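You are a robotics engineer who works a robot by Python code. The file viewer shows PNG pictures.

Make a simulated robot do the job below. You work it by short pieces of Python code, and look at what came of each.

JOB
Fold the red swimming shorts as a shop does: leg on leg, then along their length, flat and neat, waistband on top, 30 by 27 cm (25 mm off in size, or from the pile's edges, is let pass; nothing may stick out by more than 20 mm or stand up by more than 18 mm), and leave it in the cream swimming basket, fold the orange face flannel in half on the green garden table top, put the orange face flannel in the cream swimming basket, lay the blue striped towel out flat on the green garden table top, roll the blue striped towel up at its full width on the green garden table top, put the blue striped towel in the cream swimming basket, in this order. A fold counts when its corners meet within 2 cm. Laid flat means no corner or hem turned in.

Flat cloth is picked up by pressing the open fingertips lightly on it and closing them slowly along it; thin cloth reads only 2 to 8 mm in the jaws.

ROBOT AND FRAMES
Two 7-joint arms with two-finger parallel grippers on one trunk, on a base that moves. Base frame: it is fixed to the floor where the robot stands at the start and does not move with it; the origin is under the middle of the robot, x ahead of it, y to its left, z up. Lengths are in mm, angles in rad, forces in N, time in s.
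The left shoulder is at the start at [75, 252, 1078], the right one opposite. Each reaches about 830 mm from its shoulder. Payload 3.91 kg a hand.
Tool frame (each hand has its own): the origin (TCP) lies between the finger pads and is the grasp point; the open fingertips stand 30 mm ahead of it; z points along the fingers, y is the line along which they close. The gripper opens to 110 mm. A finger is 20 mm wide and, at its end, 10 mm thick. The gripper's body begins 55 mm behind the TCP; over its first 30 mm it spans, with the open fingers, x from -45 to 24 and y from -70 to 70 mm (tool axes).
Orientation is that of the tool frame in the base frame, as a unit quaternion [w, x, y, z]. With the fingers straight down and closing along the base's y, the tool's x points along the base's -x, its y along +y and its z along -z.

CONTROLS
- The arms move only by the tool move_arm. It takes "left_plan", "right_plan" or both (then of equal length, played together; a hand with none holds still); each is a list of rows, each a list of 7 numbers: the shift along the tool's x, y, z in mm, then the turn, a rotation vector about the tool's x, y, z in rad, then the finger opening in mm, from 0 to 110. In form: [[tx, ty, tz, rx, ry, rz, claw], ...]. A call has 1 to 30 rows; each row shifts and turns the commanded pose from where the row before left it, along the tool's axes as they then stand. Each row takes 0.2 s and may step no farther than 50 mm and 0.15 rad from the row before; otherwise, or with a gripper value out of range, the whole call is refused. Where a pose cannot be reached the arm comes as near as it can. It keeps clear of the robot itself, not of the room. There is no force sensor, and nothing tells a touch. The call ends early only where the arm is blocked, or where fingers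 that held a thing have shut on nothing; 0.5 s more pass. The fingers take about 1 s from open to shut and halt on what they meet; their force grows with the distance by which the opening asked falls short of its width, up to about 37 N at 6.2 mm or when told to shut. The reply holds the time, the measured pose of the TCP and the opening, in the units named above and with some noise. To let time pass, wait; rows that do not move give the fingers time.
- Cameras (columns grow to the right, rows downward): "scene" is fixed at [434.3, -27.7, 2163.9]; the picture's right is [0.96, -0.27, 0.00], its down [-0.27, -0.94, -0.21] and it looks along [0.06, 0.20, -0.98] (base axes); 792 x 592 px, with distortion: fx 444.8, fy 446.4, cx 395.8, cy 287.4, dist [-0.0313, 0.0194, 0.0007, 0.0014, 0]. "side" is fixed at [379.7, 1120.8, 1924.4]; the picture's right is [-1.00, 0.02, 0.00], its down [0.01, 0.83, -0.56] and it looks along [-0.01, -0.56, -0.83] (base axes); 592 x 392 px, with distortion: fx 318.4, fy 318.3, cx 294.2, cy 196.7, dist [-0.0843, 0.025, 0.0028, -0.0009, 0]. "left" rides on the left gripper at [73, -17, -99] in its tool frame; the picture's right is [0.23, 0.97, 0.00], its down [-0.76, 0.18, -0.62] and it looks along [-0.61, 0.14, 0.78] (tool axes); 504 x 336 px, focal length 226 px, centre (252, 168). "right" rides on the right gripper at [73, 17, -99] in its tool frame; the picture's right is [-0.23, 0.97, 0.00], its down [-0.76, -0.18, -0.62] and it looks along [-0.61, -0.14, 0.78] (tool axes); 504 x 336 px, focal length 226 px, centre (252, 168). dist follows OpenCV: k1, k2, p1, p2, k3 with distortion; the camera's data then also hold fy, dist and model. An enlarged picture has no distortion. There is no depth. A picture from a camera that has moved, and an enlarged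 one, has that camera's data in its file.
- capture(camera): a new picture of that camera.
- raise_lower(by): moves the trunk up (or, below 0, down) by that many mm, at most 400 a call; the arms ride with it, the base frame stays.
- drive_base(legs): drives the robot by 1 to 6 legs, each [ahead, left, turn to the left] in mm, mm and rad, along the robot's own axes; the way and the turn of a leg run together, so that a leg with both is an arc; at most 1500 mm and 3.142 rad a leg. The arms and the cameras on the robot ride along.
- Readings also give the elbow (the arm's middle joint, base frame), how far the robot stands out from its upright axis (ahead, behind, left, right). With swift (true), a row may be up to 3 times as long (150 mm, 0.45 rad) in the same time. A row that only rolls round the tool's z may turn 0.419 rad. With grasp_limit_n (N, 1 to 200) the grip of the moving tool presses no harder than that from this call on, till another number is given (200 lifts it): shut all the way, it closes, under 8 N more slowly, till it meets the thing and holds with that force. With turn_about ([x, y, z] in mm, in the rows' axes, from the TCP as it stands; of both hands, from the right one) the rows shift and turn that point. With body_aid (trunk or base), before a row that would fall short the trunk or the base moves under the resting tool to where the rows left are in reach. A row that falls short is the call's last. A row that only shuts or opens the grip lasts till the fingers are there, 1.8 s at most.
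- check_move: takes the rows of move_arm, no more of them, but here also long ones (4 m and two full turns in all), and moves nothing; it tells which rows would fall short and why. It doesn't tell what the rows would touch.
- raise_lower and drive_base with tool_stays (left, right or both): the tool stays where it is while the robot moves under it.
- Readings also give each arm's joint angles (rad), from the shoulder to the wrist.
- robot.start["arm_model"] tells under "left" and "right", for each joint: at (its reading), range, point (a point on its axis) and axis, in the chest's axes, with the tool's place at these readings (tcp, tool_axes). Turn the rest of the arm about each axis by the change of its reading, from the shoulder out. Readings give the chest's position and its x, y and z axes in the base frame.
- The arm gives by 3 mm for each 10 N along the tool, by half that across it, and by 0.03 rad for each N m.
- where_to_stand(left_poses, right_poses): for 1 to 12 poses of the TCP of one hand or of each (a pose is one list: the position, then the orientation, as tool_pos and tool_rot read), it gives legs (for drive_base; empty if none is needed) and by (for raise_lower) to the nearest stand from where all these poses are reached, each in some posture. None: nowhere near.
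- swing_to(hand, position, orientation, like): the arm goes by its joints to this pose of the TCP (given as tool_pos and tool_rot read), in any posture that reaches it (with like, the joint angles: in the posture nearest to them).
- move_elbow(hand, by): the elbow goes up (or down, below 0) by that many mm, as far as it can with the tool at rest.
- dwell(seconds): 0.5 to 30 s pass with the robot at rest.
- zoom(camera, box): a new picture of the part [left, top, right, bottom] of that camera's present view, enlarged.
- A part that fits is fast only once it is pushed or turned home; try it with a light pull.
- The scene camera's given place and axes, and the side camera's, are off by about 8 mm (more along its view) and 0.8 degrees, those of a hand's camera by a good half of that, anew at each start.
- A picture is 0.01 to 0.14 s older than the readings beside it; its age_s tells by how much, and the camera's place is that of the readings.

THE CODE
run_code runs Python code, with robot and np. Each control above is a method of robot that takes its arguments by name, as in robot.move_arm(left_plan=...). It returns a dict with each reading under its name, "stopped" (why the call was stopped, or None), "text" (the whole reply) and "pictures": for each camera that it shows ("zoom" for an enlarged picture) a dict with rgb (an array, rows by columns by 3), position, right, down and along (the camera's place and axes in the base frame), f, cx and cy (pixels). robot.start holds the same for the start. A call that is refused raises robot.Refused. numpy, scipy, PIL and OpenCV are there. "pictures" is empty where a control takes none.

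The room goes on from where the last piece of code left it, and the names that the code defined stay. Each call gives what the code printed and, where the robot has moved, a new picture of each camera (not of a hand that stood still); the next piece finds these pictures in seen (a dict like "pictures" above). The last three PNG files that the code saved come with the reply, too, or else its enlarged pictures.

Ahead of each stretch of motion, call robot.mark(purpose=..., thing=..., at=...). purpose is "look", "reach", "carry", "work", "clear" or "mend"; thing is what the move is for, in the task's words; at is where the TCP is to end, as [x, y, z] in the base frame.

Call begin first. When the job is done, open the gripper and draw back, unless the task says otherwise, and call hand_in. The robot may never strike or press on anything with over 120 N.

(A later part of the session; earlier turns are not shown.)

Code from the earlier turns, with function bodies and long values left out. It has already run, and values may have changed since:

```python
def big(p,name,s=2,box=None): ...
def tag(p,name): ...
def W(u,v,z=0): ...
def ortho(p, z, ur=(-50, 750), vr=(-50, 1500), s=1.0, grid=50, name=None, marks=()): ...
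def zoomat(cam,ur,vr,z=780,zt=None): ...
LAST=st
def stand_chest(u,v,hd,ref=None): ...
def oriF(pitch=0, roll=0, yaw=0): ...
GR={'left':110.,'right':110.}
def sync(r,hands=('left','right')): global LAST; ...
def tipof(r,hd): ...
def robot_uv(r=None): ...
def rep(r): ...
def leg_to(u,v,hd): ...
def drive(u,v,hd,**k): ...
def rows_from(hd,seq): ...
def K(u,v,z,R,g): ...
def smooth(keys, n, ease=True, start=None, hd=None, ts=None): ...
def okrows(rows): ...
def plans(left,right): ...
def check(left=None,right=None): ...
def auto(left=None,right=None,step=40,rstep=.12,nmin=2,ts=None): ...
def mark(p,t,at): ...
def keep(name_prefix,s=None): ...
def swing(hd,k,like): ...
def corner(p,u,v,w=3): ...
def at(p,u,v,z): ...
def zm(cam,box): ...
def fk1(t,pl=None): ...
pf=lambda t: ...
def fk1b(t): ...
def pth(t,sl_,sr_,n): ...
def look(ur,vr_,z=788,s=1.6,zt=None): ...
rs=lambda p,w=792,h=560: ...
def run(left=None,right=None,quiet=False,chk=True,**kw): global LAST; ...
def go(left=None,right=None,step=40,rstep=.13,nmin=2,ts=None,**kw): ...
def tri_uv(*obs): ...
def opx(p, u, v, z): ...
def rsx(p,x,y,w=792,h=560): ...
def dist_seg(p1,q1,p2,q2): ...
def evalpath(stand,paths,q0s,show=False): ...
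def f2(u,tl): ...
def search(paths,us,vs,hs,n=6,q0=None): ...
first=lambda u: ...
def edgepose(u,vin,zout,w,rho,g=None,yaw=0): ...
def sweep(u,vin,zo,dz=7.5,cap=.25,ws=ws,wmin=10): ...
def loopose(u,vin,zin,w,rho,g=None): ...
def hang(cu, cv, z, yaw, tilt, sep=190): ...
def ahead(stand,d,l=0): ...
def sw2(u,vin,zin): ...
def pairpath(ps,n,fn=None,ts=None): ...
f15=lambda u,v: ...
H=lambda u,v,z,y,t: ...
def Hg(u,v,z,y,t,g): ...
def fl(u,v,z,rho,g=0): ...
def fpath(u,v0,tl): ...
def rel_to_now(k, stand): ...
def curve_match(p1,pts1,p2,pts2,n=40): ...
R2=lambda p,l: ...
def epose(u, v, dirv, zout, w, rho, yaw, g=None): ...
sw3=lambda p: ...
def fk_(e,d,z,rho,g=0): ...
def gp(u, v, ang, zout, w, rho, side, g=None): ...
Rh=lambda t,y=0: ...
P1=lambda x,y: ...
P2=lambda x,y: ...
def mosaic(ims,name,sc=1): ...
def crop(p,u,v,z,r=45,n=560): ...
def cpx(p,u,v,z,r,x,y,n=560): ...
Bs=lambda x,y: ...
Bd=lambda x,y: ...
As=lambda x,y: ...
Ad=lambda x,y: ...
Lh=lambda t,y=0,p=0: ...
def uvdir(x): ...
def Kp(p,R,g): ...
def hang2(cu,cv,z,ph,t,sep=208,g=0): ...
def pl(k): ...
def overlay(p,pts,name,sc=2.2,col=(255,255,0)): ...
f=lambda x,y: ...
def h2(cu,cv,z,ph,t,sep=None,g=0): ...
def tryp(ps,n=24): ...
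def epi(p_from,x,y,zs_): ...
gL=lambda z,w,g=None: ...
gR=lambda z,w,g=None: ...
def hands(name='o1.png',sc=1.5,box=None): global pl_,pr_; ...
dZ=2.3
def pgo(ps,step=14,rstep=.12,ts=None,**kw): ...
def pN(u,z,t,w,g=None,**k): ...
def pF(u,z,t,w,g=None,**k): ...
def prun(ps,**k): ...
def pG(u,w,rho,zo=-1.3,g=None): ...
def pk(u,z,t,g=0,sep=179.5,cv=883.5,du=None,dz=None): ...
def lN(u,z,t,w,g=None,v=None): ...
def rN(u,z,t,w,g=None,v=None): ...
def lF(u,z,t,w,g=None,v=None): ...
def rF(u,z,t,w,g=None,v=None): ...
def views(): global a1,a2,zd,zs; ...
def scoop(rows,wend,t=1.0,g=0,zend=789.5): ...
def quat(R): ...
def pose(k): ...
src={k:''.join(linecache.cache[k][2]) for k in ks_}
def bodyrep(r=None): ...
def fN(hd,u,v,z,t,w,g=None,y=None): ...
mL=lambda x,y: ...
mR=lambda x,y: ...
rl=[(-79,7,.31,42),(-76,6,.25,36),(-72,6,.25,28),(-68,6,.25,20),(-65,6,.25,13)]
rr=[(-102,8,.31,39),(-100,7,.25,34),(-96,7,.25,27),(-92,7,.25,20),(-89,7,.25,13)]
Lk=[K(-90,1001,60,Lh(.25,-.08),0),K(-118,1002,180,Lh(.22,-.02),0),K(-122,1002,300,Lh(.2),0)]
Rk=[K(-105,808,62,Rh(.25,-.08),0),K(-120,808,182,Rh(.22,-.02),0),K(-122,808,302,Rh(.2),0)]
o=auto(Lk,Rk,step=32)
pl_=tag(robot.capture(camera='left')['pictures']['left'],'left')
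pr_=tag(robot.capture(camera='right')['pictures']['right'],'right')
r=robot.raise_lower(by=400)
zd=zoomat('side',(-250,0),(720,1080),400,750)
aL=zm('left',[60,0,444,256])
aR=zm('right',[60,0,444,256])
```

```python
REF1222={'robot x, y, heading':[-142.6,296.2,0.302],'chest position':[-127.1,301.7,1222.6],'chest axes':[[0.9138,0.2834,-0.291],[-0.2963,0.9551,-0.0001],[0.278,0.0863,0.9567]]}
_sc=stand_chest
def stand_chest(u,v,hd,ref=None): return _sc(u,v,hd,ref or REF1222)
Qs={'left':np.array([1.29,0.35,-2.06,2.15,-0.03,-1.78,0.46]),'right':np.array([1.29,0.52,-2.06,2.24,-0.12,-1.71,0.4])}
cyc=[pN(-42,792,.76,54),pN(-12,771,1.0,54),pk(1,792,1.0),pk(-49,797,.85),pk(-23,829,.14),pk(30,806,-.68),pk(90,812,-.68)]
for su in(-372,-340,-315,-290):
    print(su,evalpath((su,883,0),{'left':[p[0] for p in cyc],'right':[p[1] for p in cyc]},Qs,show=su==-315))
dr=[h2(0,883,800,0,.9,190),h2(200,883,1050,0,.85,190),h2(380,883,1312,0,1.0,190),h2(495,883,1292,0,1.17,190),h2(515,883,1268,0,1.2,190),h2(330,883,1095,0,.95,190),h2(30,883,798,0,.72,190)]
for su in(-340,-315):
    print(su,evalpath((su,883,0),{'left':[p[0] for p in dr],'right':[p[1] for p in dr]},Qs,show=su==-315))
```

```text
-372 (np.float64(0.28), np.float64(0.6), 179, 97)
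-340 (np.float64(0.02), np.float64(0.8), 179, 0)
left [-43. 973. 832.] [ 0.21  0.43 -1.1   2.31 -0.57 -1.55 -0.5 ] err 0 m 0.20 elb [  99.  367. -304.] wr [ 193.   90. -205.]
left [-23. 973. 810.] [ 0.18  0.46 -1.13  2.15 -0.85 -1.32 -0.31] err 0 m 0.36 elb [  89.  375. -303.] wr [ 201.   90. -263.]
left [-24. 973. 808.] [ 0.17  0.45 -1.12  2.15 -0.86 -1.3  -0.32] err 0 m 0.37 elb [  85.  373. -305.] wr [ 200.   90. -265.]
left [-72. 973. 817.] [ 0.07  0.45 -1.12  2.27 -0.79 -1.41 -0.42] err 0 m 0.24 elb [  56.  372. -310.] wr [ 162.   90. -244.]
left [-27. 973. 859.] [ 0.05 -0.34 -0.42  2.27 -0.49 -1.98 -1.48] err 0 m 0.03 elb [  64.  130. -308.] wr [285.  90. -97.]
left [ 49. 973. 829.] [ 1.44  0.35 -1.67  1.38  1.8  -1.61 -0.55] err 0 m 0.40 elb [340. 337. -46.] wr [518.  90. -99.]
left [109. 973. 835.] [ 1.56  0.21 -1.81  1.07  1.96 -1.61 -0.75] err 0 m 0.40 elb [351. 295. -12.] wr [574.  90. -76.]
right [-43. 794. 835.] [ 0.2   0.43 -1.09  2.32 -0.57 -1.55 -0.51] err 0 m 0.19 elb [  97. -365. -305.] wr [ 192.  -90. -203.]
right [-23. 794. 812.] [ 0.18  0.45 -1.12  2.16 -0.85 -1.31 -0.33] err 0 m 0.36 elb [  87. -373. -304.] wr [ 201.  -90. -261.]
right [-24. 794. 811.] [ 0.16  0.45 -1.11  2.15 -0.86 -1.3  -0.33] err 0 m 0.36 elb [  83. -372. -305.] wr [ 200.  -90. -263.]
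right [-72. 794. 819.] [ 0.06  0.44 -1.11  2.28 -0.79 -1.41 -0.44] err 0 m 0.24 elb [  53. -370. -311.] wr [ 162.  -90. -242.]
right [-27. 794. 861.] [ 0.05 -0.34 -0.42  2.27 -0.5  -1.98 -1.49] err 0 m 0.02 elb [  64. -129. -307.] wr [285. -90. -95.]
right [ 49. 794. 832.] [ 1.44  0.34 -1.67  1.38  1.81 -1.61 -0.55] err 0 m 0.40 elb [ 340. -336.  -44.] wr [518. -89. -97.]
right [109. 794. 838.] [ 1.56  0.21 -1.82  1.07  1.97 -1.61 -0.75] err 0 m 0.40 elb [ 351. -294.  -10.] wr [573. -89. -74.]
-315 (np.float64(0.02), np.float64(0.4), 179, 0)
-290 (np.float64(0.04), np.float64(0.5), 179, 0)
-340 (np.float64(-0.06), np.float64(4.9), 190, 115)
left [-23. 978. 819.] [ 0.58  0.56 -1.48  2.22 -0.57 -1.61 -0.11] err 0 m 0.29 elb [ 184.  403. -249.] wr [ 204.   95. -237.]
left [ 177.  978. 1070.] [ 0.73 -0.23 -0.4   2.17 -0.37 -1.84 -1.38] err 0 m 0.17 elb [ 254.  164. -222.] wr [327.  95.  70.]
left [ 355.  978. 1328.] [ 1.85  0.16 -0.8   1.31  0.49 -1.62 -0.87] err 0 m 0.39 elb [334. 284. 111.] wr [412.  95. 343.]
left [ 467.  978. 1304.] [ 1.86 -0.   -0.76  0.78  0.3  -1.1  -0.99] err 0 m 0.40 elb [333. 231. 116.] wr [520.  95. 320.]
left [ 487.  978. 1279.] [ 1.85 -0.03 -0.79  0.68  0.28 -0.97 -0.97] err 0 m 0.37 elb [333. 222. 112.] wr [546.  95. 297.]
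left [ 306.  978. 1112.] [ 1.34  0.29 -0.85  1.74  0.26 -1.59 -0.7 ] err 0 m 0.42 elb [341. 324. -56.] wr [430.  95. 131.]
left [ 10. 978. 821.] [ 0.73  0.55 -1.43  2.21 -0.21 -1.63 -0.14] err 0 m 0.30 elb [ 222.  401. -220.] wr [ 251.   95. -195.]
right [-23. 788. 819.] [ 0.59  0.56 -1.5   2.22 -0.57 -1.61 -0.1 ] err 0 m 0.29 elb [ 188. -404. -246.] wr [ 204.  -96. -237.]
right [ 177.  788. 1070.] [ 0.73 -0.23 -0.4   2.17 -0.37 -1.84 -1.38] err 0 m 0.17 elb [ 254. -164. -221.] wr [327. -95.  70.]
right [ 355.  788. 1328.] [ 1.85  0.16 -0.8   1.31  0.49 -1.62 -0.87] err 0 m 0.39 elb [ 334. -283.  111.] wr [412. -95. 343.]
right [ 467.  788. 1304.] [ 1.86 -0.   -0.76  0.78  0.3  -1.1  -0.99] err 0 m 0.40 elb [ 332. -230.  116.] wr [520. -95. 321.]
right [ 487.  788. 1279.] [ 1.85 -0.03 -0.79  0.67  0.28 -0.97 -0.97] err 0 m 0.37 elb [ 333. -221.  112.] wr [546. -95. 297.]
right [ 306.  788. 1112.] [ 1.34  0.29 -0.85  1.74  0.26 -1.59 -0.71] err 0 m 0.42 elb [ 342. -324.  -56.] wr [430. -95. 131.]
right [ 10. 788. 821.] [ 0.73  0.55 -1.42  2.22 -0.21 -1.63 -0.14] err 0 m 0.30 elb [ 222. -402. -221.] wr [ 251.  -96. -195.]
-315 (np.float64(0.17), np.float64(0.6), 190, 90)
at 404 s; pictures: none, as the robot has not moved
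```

```python
mark('mend','blue striped towel',W(232,905,805))
r=robot.raise_lower(by=63);sync(r)
go([K(-118,1002,830,Lh(.25),0),K(-85,1002,880,Lh(.3),0)],[K(-118,808,832,Rh(.25),0),K(-85,808,882,Rh(.3),0)],step=30)
r=drive(-315,900,0)
pL,pR=tipof(LAST,'left'),tipof(LAST,'right')
go([K(165,pL[1],860,Lh(.2),0),K(205,pL[1],825,Lh(.1),0)],[K(165,pR[1],862,Rh(.2),0),K(205,pR[1],827,Rh(.1),0)],step=22)
zs=zoomat('scene',(-70,300),(700,1090),780,850);ortho(zs,785,(-70,300),(700,1090),2.2,name='o1.png',grid=50)
big(zoomat('side',(-60,260),(720,1070),740,830),'o2.png',2)
a1,a2=hands('o3.png',box=[0,0,504,230])
```

```text
t 408.2 stopped None stand [-517.0, 906.0, -0.007] chestz 1228
 left tip [ -85.4 1001.5  882. ] meas-cmd [-0.5 -0.7  1.9] rot 0.007 w 7.0 q [ 0.85  0.32 -0.86  2.03  0.44 -1.94 -0.58] elbow [-289. 1242.  961.]
 right tip [-84.8 808.1 883.2] meas-cmd [0.1 0.1 1.1] rot 0.008 w 7.7 q [ 0.84  0.32 -0.83  2.03  0.43 -1.94 -0.61] elbow [-296.  572.  959.]
t 410.6 stopped None stand [-317.0, 906.0, 0.005] chestz 1228
 left tip [ 112.4 1000.8  882.2] meas-cmd [0. 0. 0.] rot 0.000 w 7.0 q [ 0.85  0.32 -0.85  2.03  0.44 -1.94 -0.57] elbow [ -95. 1239.  960.]
 right tip [114.2 807.  883.5] meas-cmd [0. 0. 0.] rot 0.000 w 7.7 q [ 0.84  0.32 -0.83  2.03  0.43 -1.94 -0.61] elbow [-95. 569. 959.]
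t 413.1 stopped None stand [-317.0, 906.0, 0.005] chestz 1227
 left tip [ 205.1 1000.8  825. ] meas-cmd [-0.1  0.1 -0.1] rot 0.007 w 7.0 q [ 1.01  0.2  -0.81  1.43  0.58 -1.74 -0.82] elbow [ -49. 1200.  990.]
 right tip [205.8 807.1 827.4] meas-cmd [0.8 0.1 0.3] rot 0.005 w 7.7 q [ 1.    0.19 -0.79  1.43  0.56 -1.76 -0.83] elbow [-48. 611. 989.]
at 414 s; pictures: scene, right, left, side, o1.png, o2.png, o3.png
```

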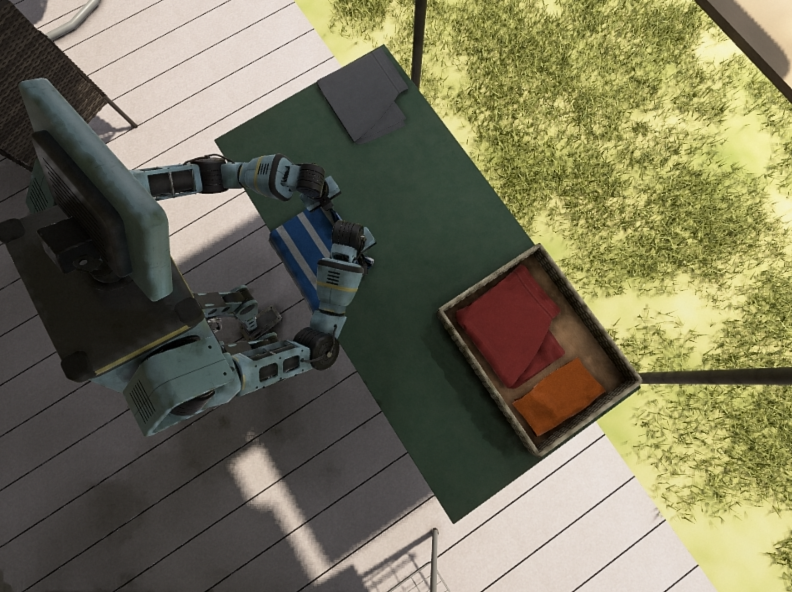

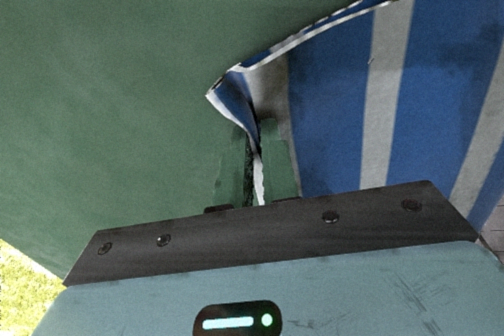

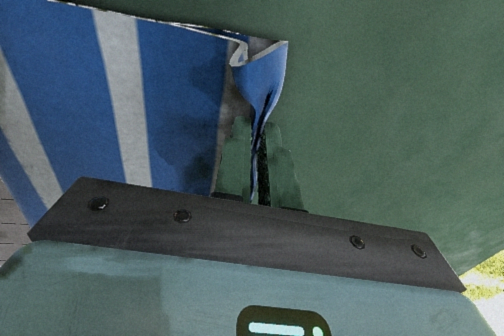

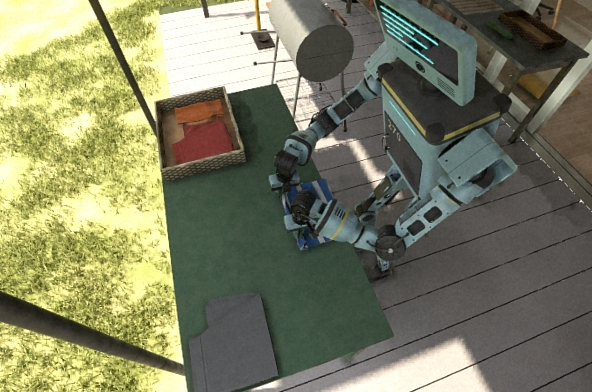

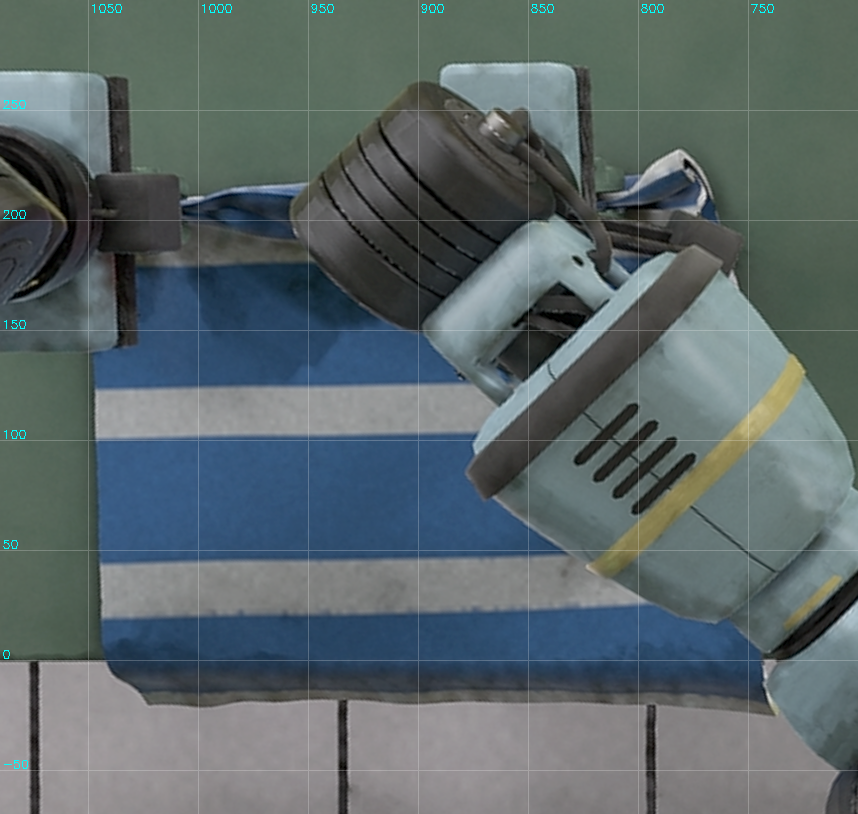

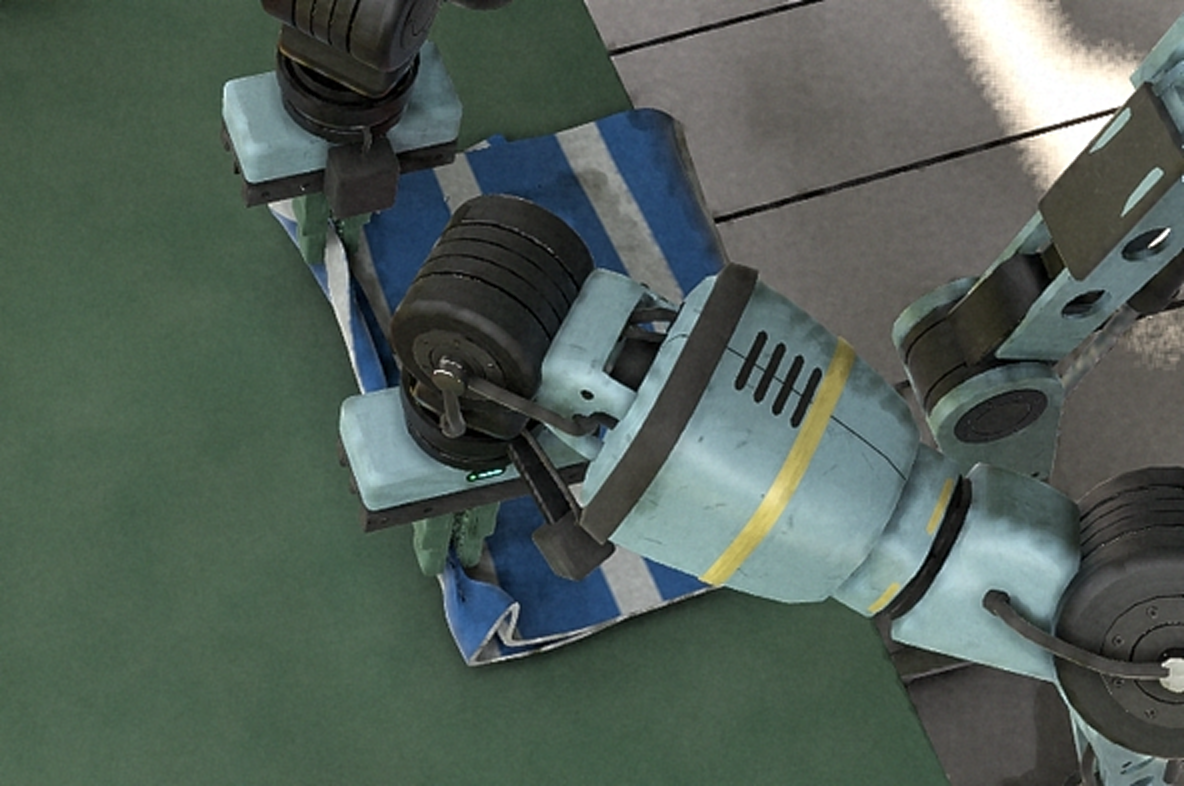

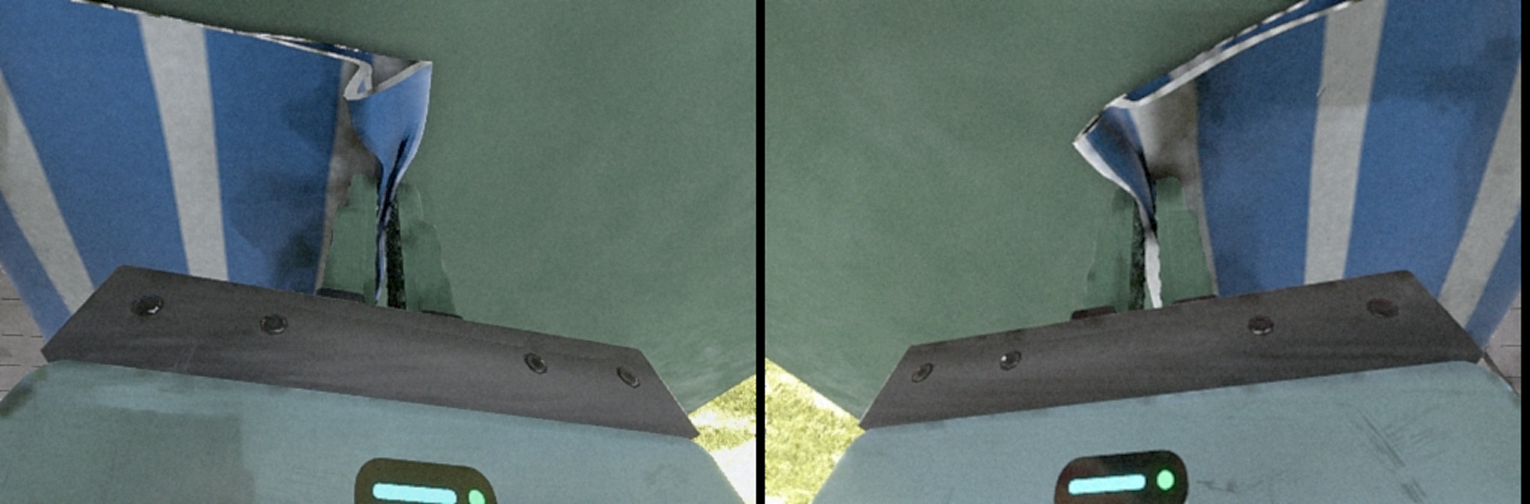

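```python
go([K(239,1001,808,Lh(.1),0)],[K(233,807,810,Rh(.1),0)],step=13,nmin=3)
mark('reach','blue striped towel',W(-15,893,795))
vL,vR=988,798
Lr=[K(243,1001,809,Lh(.1),16),K(247,1001,813,Lh(.1),26),K(247,1001,826,Lh(.12),32)];Rr=[K(237,807,811,Rh(.1),16),K(241,807,815,Rh(.1),26),K(241,807,828,Rh(.12),32)]
run(Lr,Rr,quiet=True)
go([K(215,999,858,Lh(.25),36),K(80,992,855,Lh(.55),38),lN(-42,805,.78,40),lN(-42,783,.85,40)],[K(212,805,860,Rh(.25),36),K(80,800,857,Rh(.55),38),rN(-42,807,.78,40),rN(-42,785,.85,40)],step=36,rstep=.11,ts=[.2,.55,.87,1])
zs=zoomat('scene',(-70,300),(700,1090),780,850);ortho(zs,785,(-70,300),(700,1090),2.2,name='o3.png',grid=50)
a1,a2=hands()
```

```text
t 415.3 stopped None stand [-317.0, 906.0, 0.005] chestz 1227
 left tip [ 239.8 1000.8  808.3] meas-cmd [ 0.7 -0.1  0.2] rot 0.007 w 7.0 q [ 1.07  0.14 -0.81  1.22  0.57 -1.64 -0.9 ] elbow [ -34. 1182. 1004.]
 right tip [233.7 807.1 810.1] meas-cmd [0.7 0.1 0. ] rot 0.005 w 7.7 q [ 1.05  0.15 -0.79  1.26  0.55 -1.67 -0.89] elbow [-36. 625. 999.]
t 420.2 stopped None stand [-317.0, 906.0, 0.005] chestz 1227
 left tip [-28.8 988.1 798.3] meas-cmd [0.1 0.1 0.4] rot 0.005 w 38.1 q [ 0.44  0.51 -1.41  2.23 -0.6  -1.6  -0.19] elbow [-232. 1293.  922.]
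 right tip [-27.6 797.8 799.7] meas-cmd [ 1.2 -0.3 -0.3] rot 0.004 w 38.5 q [ 0.38  0.58 -1.35  2.27 -0.62 -1.55 -0.21] elbow [-248.  494.  929.]
at 420 s; pictures: scene, right, left, side, o3.png, o1.png
```

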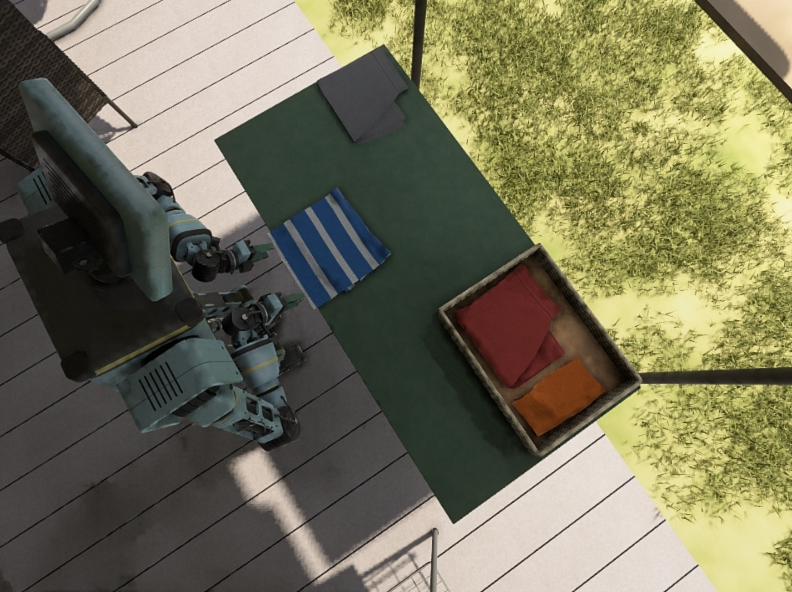

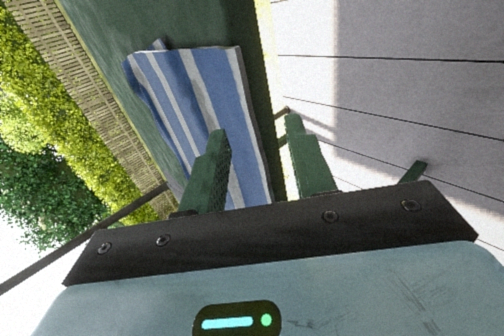

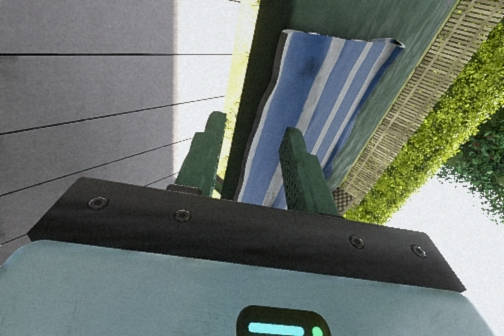

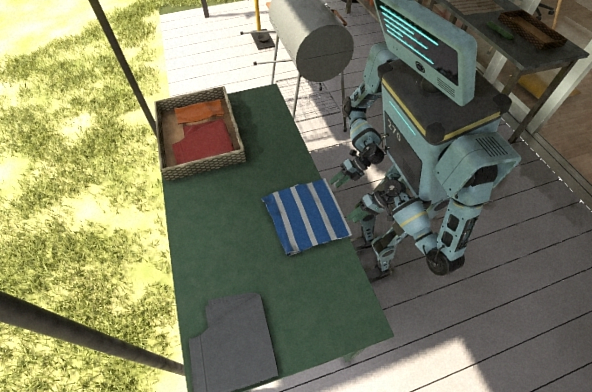

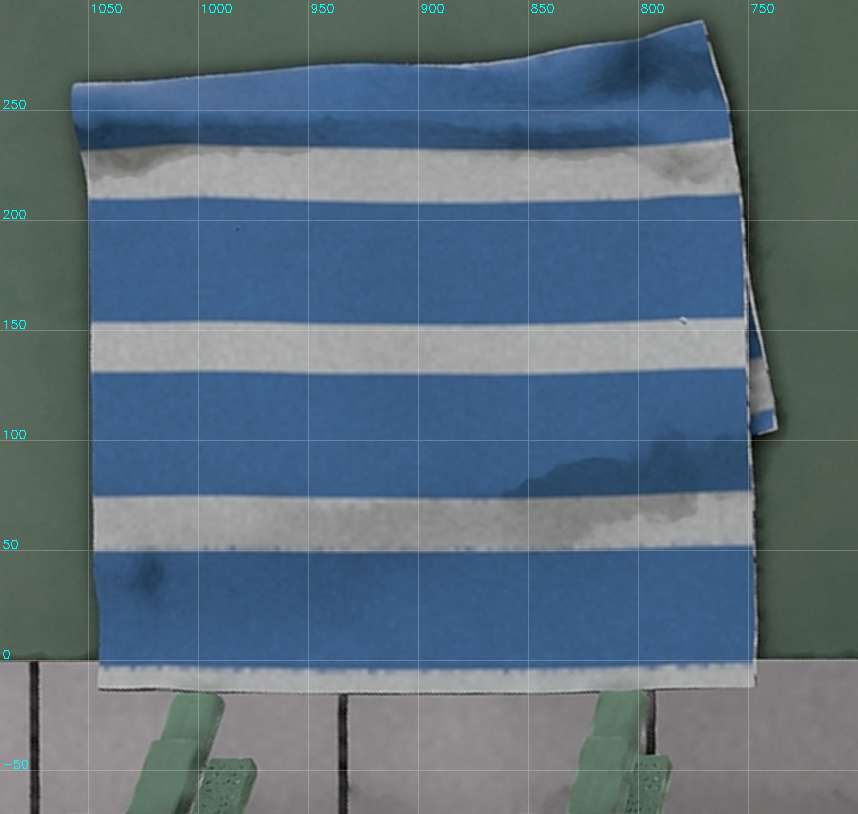

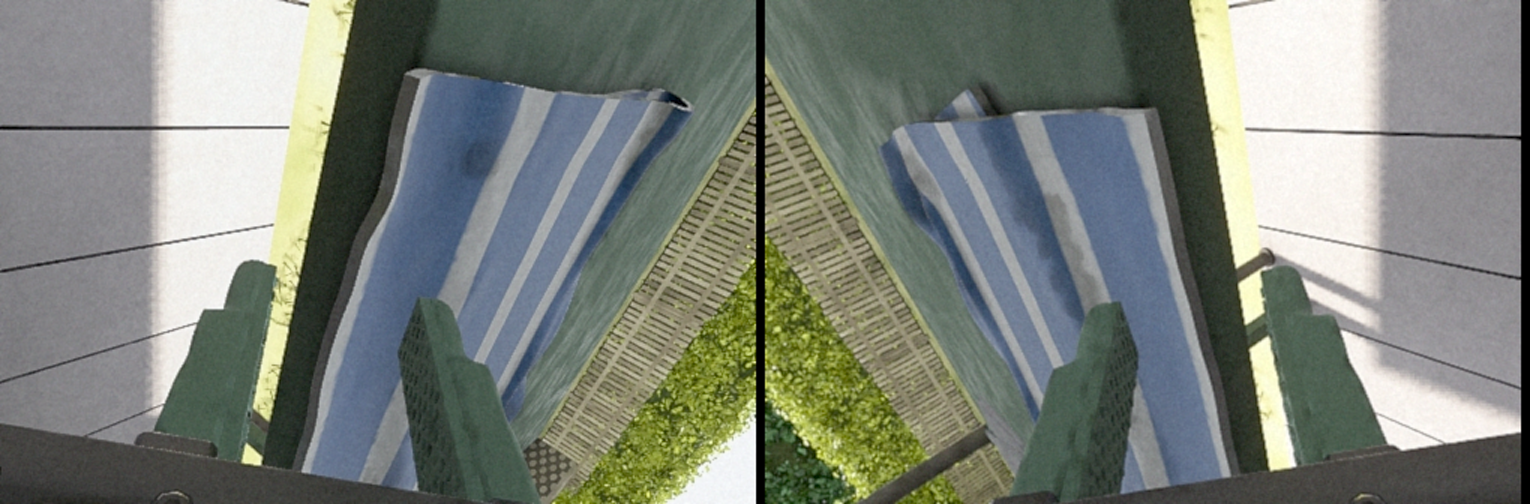

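```python
vL,vR=990,802;SEP=188;CV=896
rows=[(-24,771,.85,40),(-8,768,.85,38),(-3,773,.85,30),(-2.5,779,.85,20),(-2,783.5,.85,11)]
run([lN(*x) for x in rows]+[lN(-1.5,785.5,.85,3,0)]*2,[rN(x[0]-.5,x[1]+dZ,x[2],x[3]) for x in rows]+[rN(-2,785.5+dZ,.85,3,0)]*2)
a1,a2=hands()
```

```text
t 421.6 stopped None stand [-317.0, 906.0, 0.005] chestz 1227
 left tip [-4.000e-01  9.898e+02  7.873e+02] meas-cmd [ 0.1 -0.1  0.7] rot 0.004 w 2.8 q [ 0.47  0.51 -1.36  2.16 -0.55 -1.54 -0.19] elbow [-222. 1293.  924.]
 right tip [4.000e-01 8.012e+02 7.889e+02] meas-cmd [ 1.4 -0.9 -0. ] rot 0.003 w 3.1 q [ 0.42  0.56 -1.3   2.2  -0.56 -1.49 -0.22] elbow [-234.  500.  928.]
at 422 s; pictures: scene, right, left, side, o1.png
```

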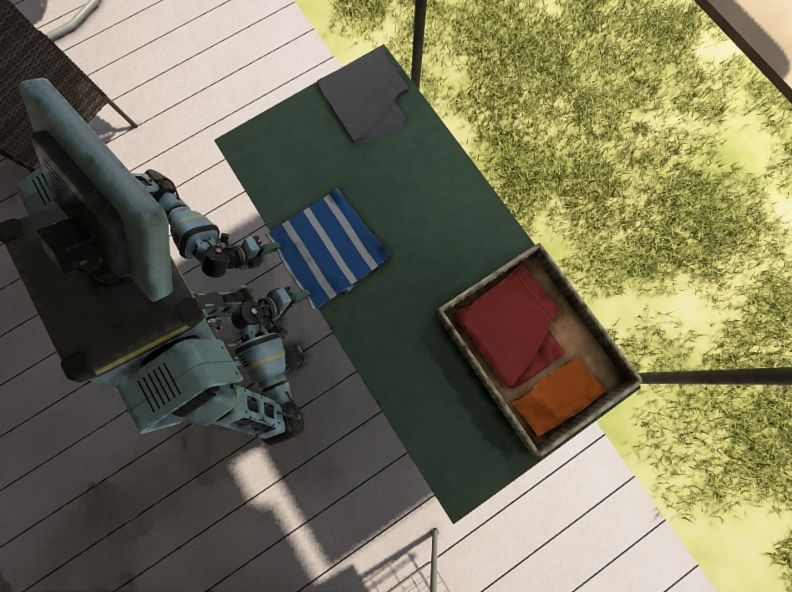

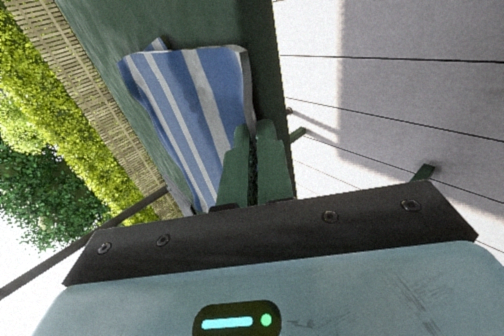

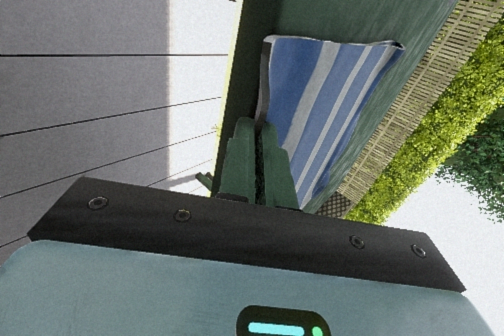

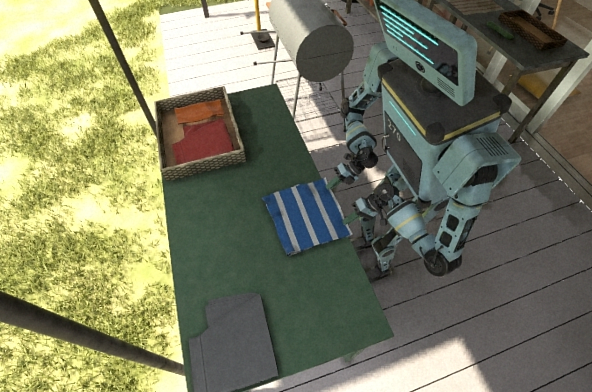

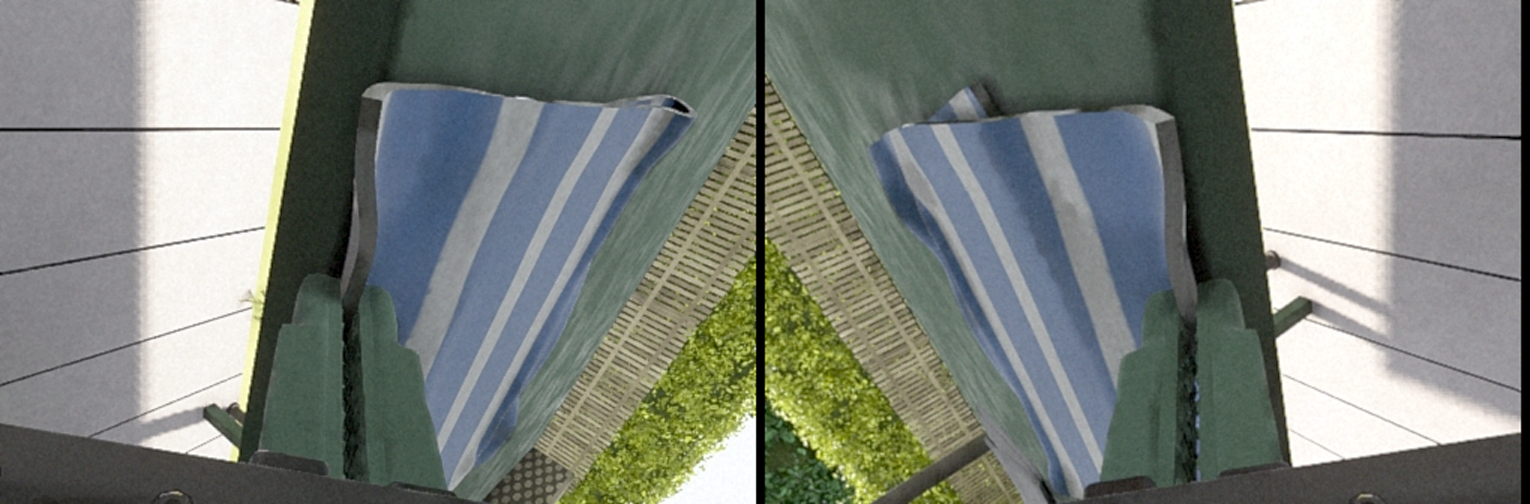

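```python
mark('mend','blue striped towel',W(400,896,1330))
Lr,Rr=pairpath([[0,CV,788,0,.85],[25,CV,840,0,.8],[130,CV,965,0,.75],[245,CV,1110,0,.85],[330,CV,1250,0,.97],[385,CV,1325,0,1.05]],24,fn=h2)
k=plans(Lr,Rr);print([round(max(np.linalg.norm(r[:3]) for r in v)) for v in k.values()],robot.check_move(**k)['text'])
run(Lr,Rr)
r=robot.dwell(seconds=1.0)
zs=zoomat('scene',(250,500),(700,1090),780,1330);zd=zoomat('side',(250,500),(700,1090),780,1330)
big(zs,'o1.png',1.4);big(zd,'o2.png',2)
ps=[[385,CV,1325,0,1.05],[470,CV,1322,0,1.15],[520,CV,1310,0,1.23],[526,CV,1290,0,1.25],[510,CV,1266,0,1.22],[470,CV,1240,0,1.15],[410,CV,1195,0,1.07],[330,CV,1125,0,.97]]
Lr,Rr=pairpath(ps,24,fn=h2,ts=[.22,.40,.50,.60,.71,.84,1]);k=plans(Lr,Rr);print([round(max(np.linalg.norm(r[:3]) for r in v)) for v in k.values()],robot.check_move(**k)['text'])
```

```text
[36, 36] every row is in reach
t 427.1 stopped None stand [-317.0, 906.0, 0.005] chestz 1228
 left tip [ 385.3  989.9 1324.7] meas-cmd [ 0.4 -0.2 -0.2] rot 0.005 w 2.8 q [ 1.77  0.05 -0.65  1.28  0.31 -1.6  -0.97] elbow [  49. 1156. 1219.]
 right tip [ 385.8  802.2 1324.3] meas-cmd [ 0.8  0.2 -0.6] rot 0.005 w 3.1 q [ 1.75  0.08 -0.62  1.31  0.31 -1.62 -1.  ] elbow [  51.  642. 1214.]
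[27, 27] every row is in reach
at 431 s; pictures: scene, right, left, side, o1.png, o2.png
```

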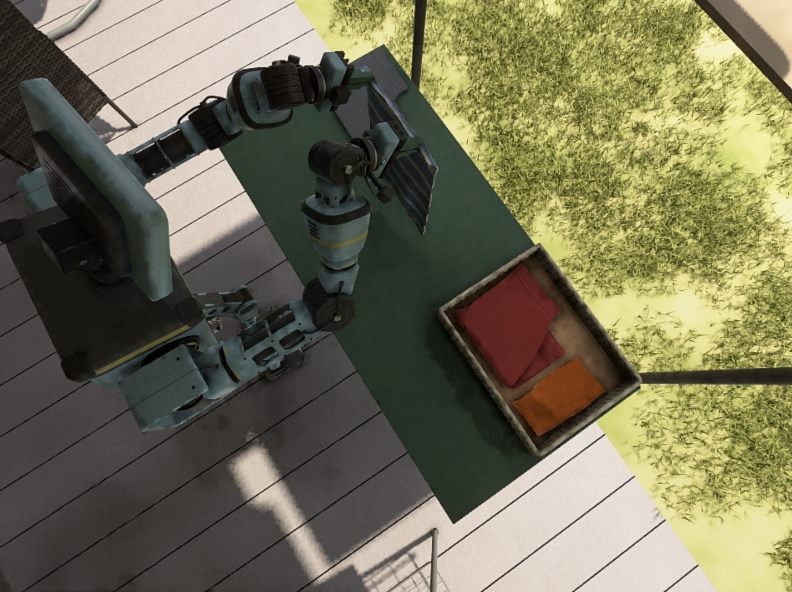

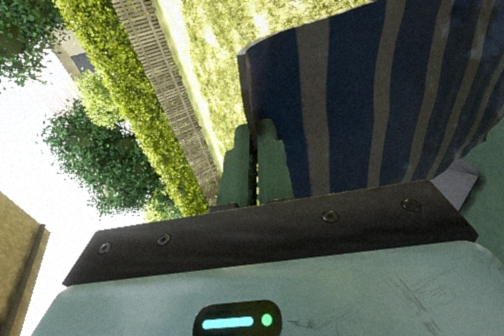

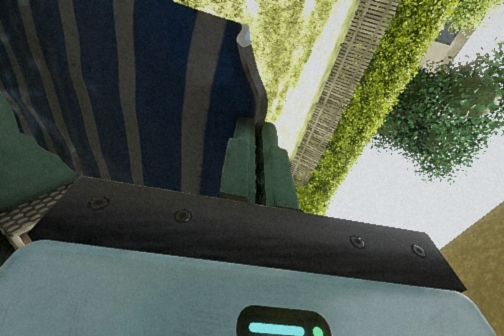

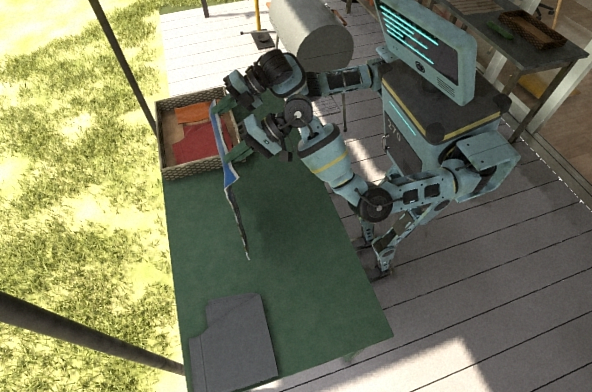

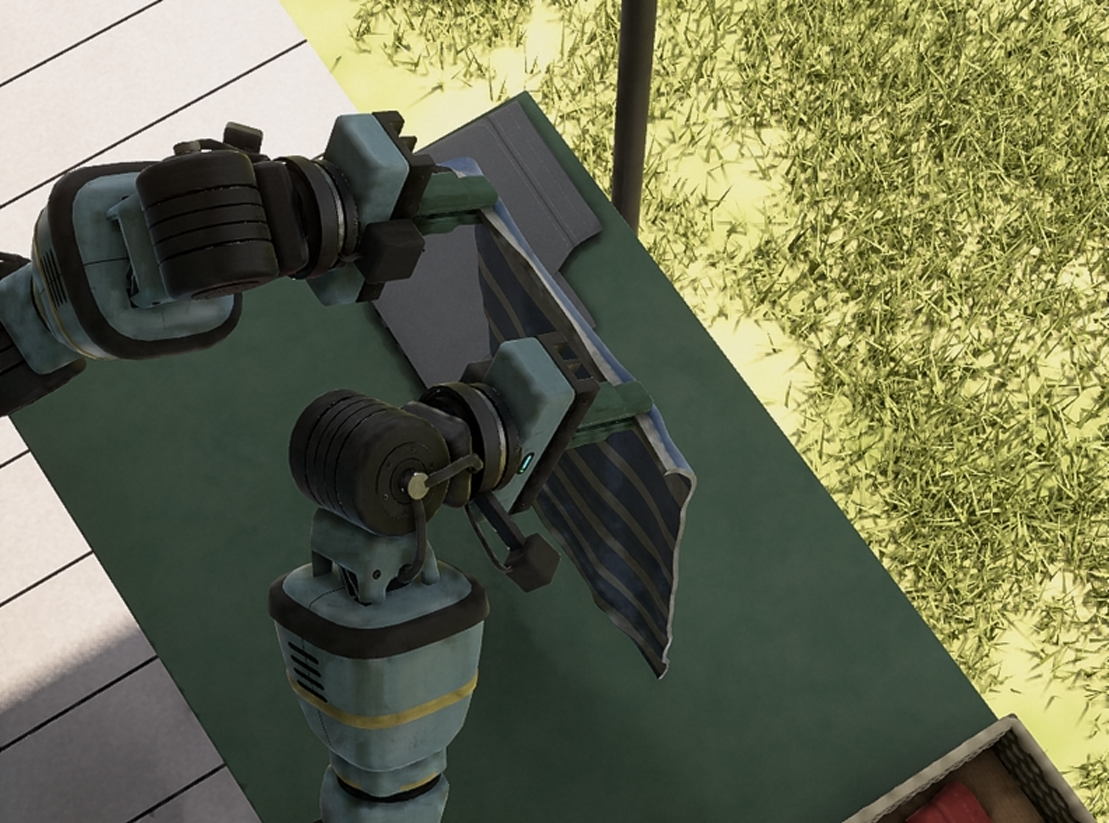

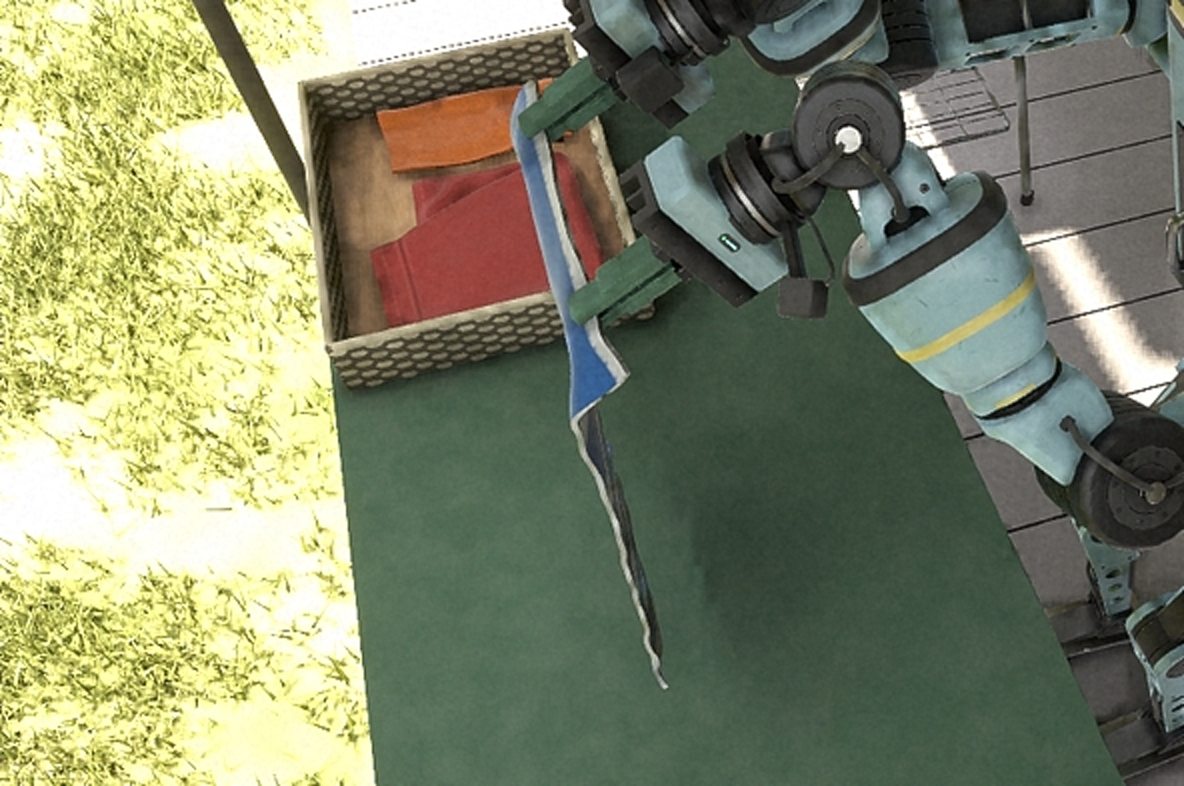

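```python
mark('carry','blue striped towel',W(20,896,795))
run(Lr,Rr)
zs=zoomat('scene',(300,600),(700,1090),780,900);zd=zoomat('side',(300,600),(700,1090),780,1000)
ortho(zs,783,(300,600),(700,1090),2.6,name='o1.png');big(zd,'o2.png',2)
```

```text
t 437.1 stopped None stand [-317.0, 906.0, 0.005] chestz 1228
 left tip [ 330.7  990.2 1123.9] meas-cmd [ 0.7  0.3 -1.1] rot 0.004 w 2.8 q [ 1.31  0.2  -0.76  1.71  0.19 -1.62 -0.79] elbow [  10. 1202. 1072.]
 right tip [ 331.3  801.5 1124.2] meas-cmd [ 1.3 -0.5 -1. ] rot 0.006 w 2.8 q [ 1.28  0.22 -0.71  1.74  0.18 -1.62 -0.84] elbow [   6.  600. 1063.]
at 438 s; pictures: scene, right, left, side, o1.png, o2.png
```

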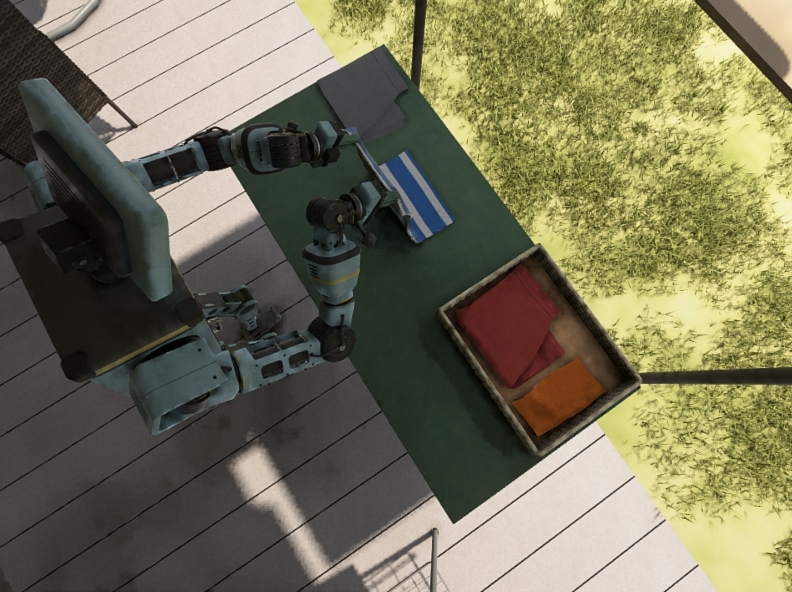

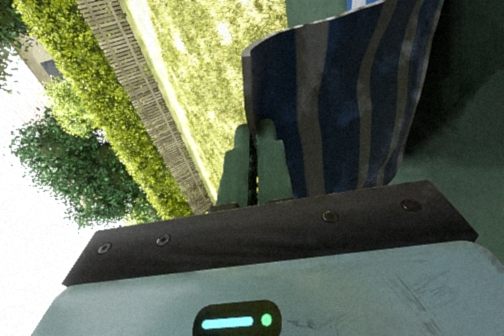

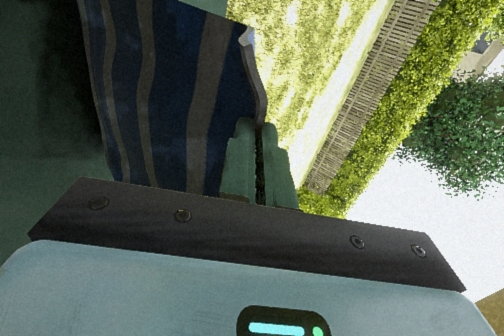

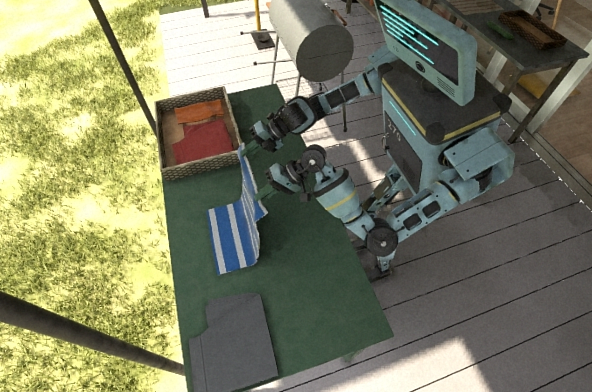

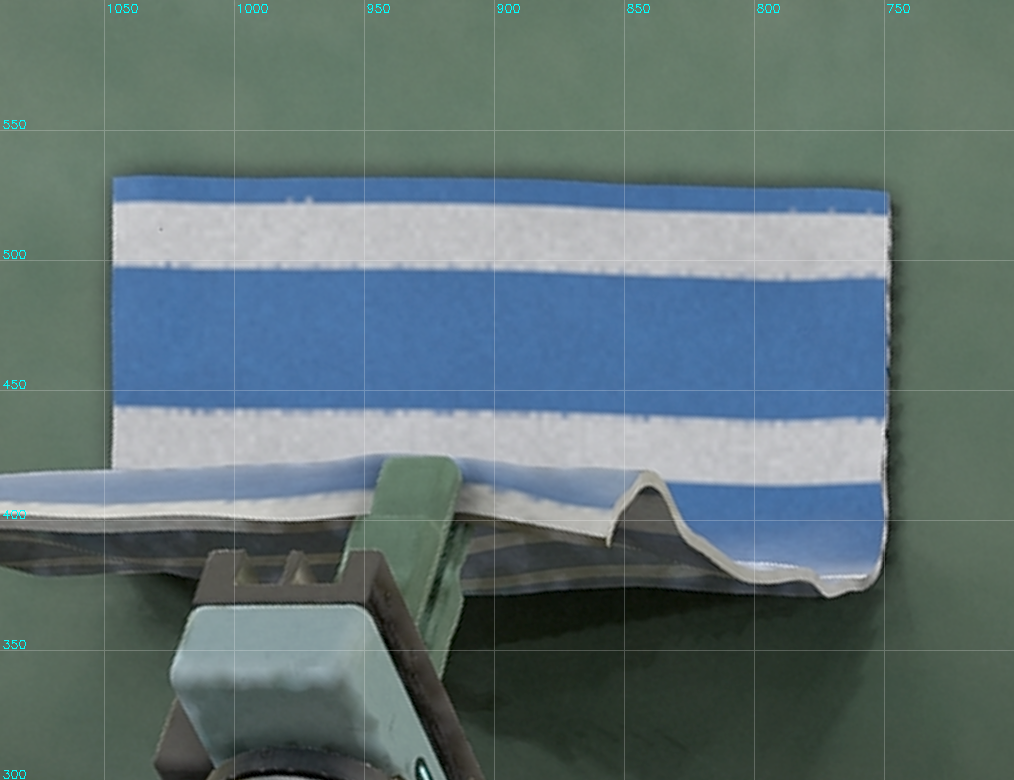

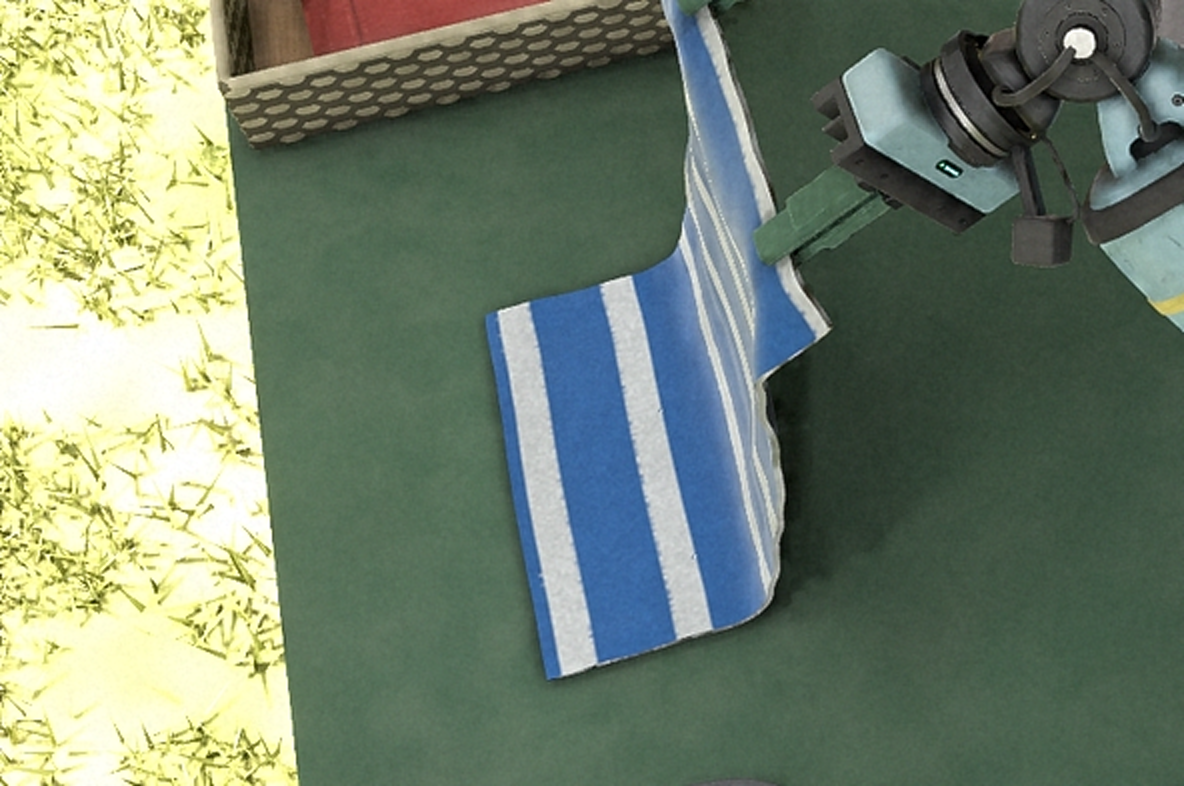

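```python
Lr,Rr=pairpath([[330,CV,1125,0,.97],[215,CV,1010,0,.86],[105,CV,885,0,.76],[48,CV,822,0,.72],[24,CV,796,0,.72]],18,fn=h2)
Rr=[(p+np.array([0,0,dZ*min(1,i/12)]),R,g) for i,(p,R,g) in enumerate(Rr)]
run(Lr,Rr)
zs=zoomat('scene',(-40,560),(700,1090),780,830);ortho(zs,783,(-40,560),(700,1090),1.6,name='o1.png')
a1,a2=hands('o2.png')
```

```text
t 442.5 stopped None stand [-317.0, 906.0, 0.005] chestz 1227
 left tip [ 23.7 990.1 795.7] meas-cmd [-0.3  0.1 -0.4] rot 0.002 w 2.8 q [ 0.48  0.47 -1.2   2.18 -0.33 -1.57 -0.35] elbow [-213. 1282.  920.]
 right tip [ 25.  801.5 797.2] meas-cmd [ 1.  -0.4 -1.1] rot 0.006 w 2.8 q [ 0.44  0.51 -1.14  2.22 -0.32 -1.54 -0.38] elbow [-224.  513.  923.]
at 445 s; pictures: scene, right, left, side, o1.png, o2.png
```

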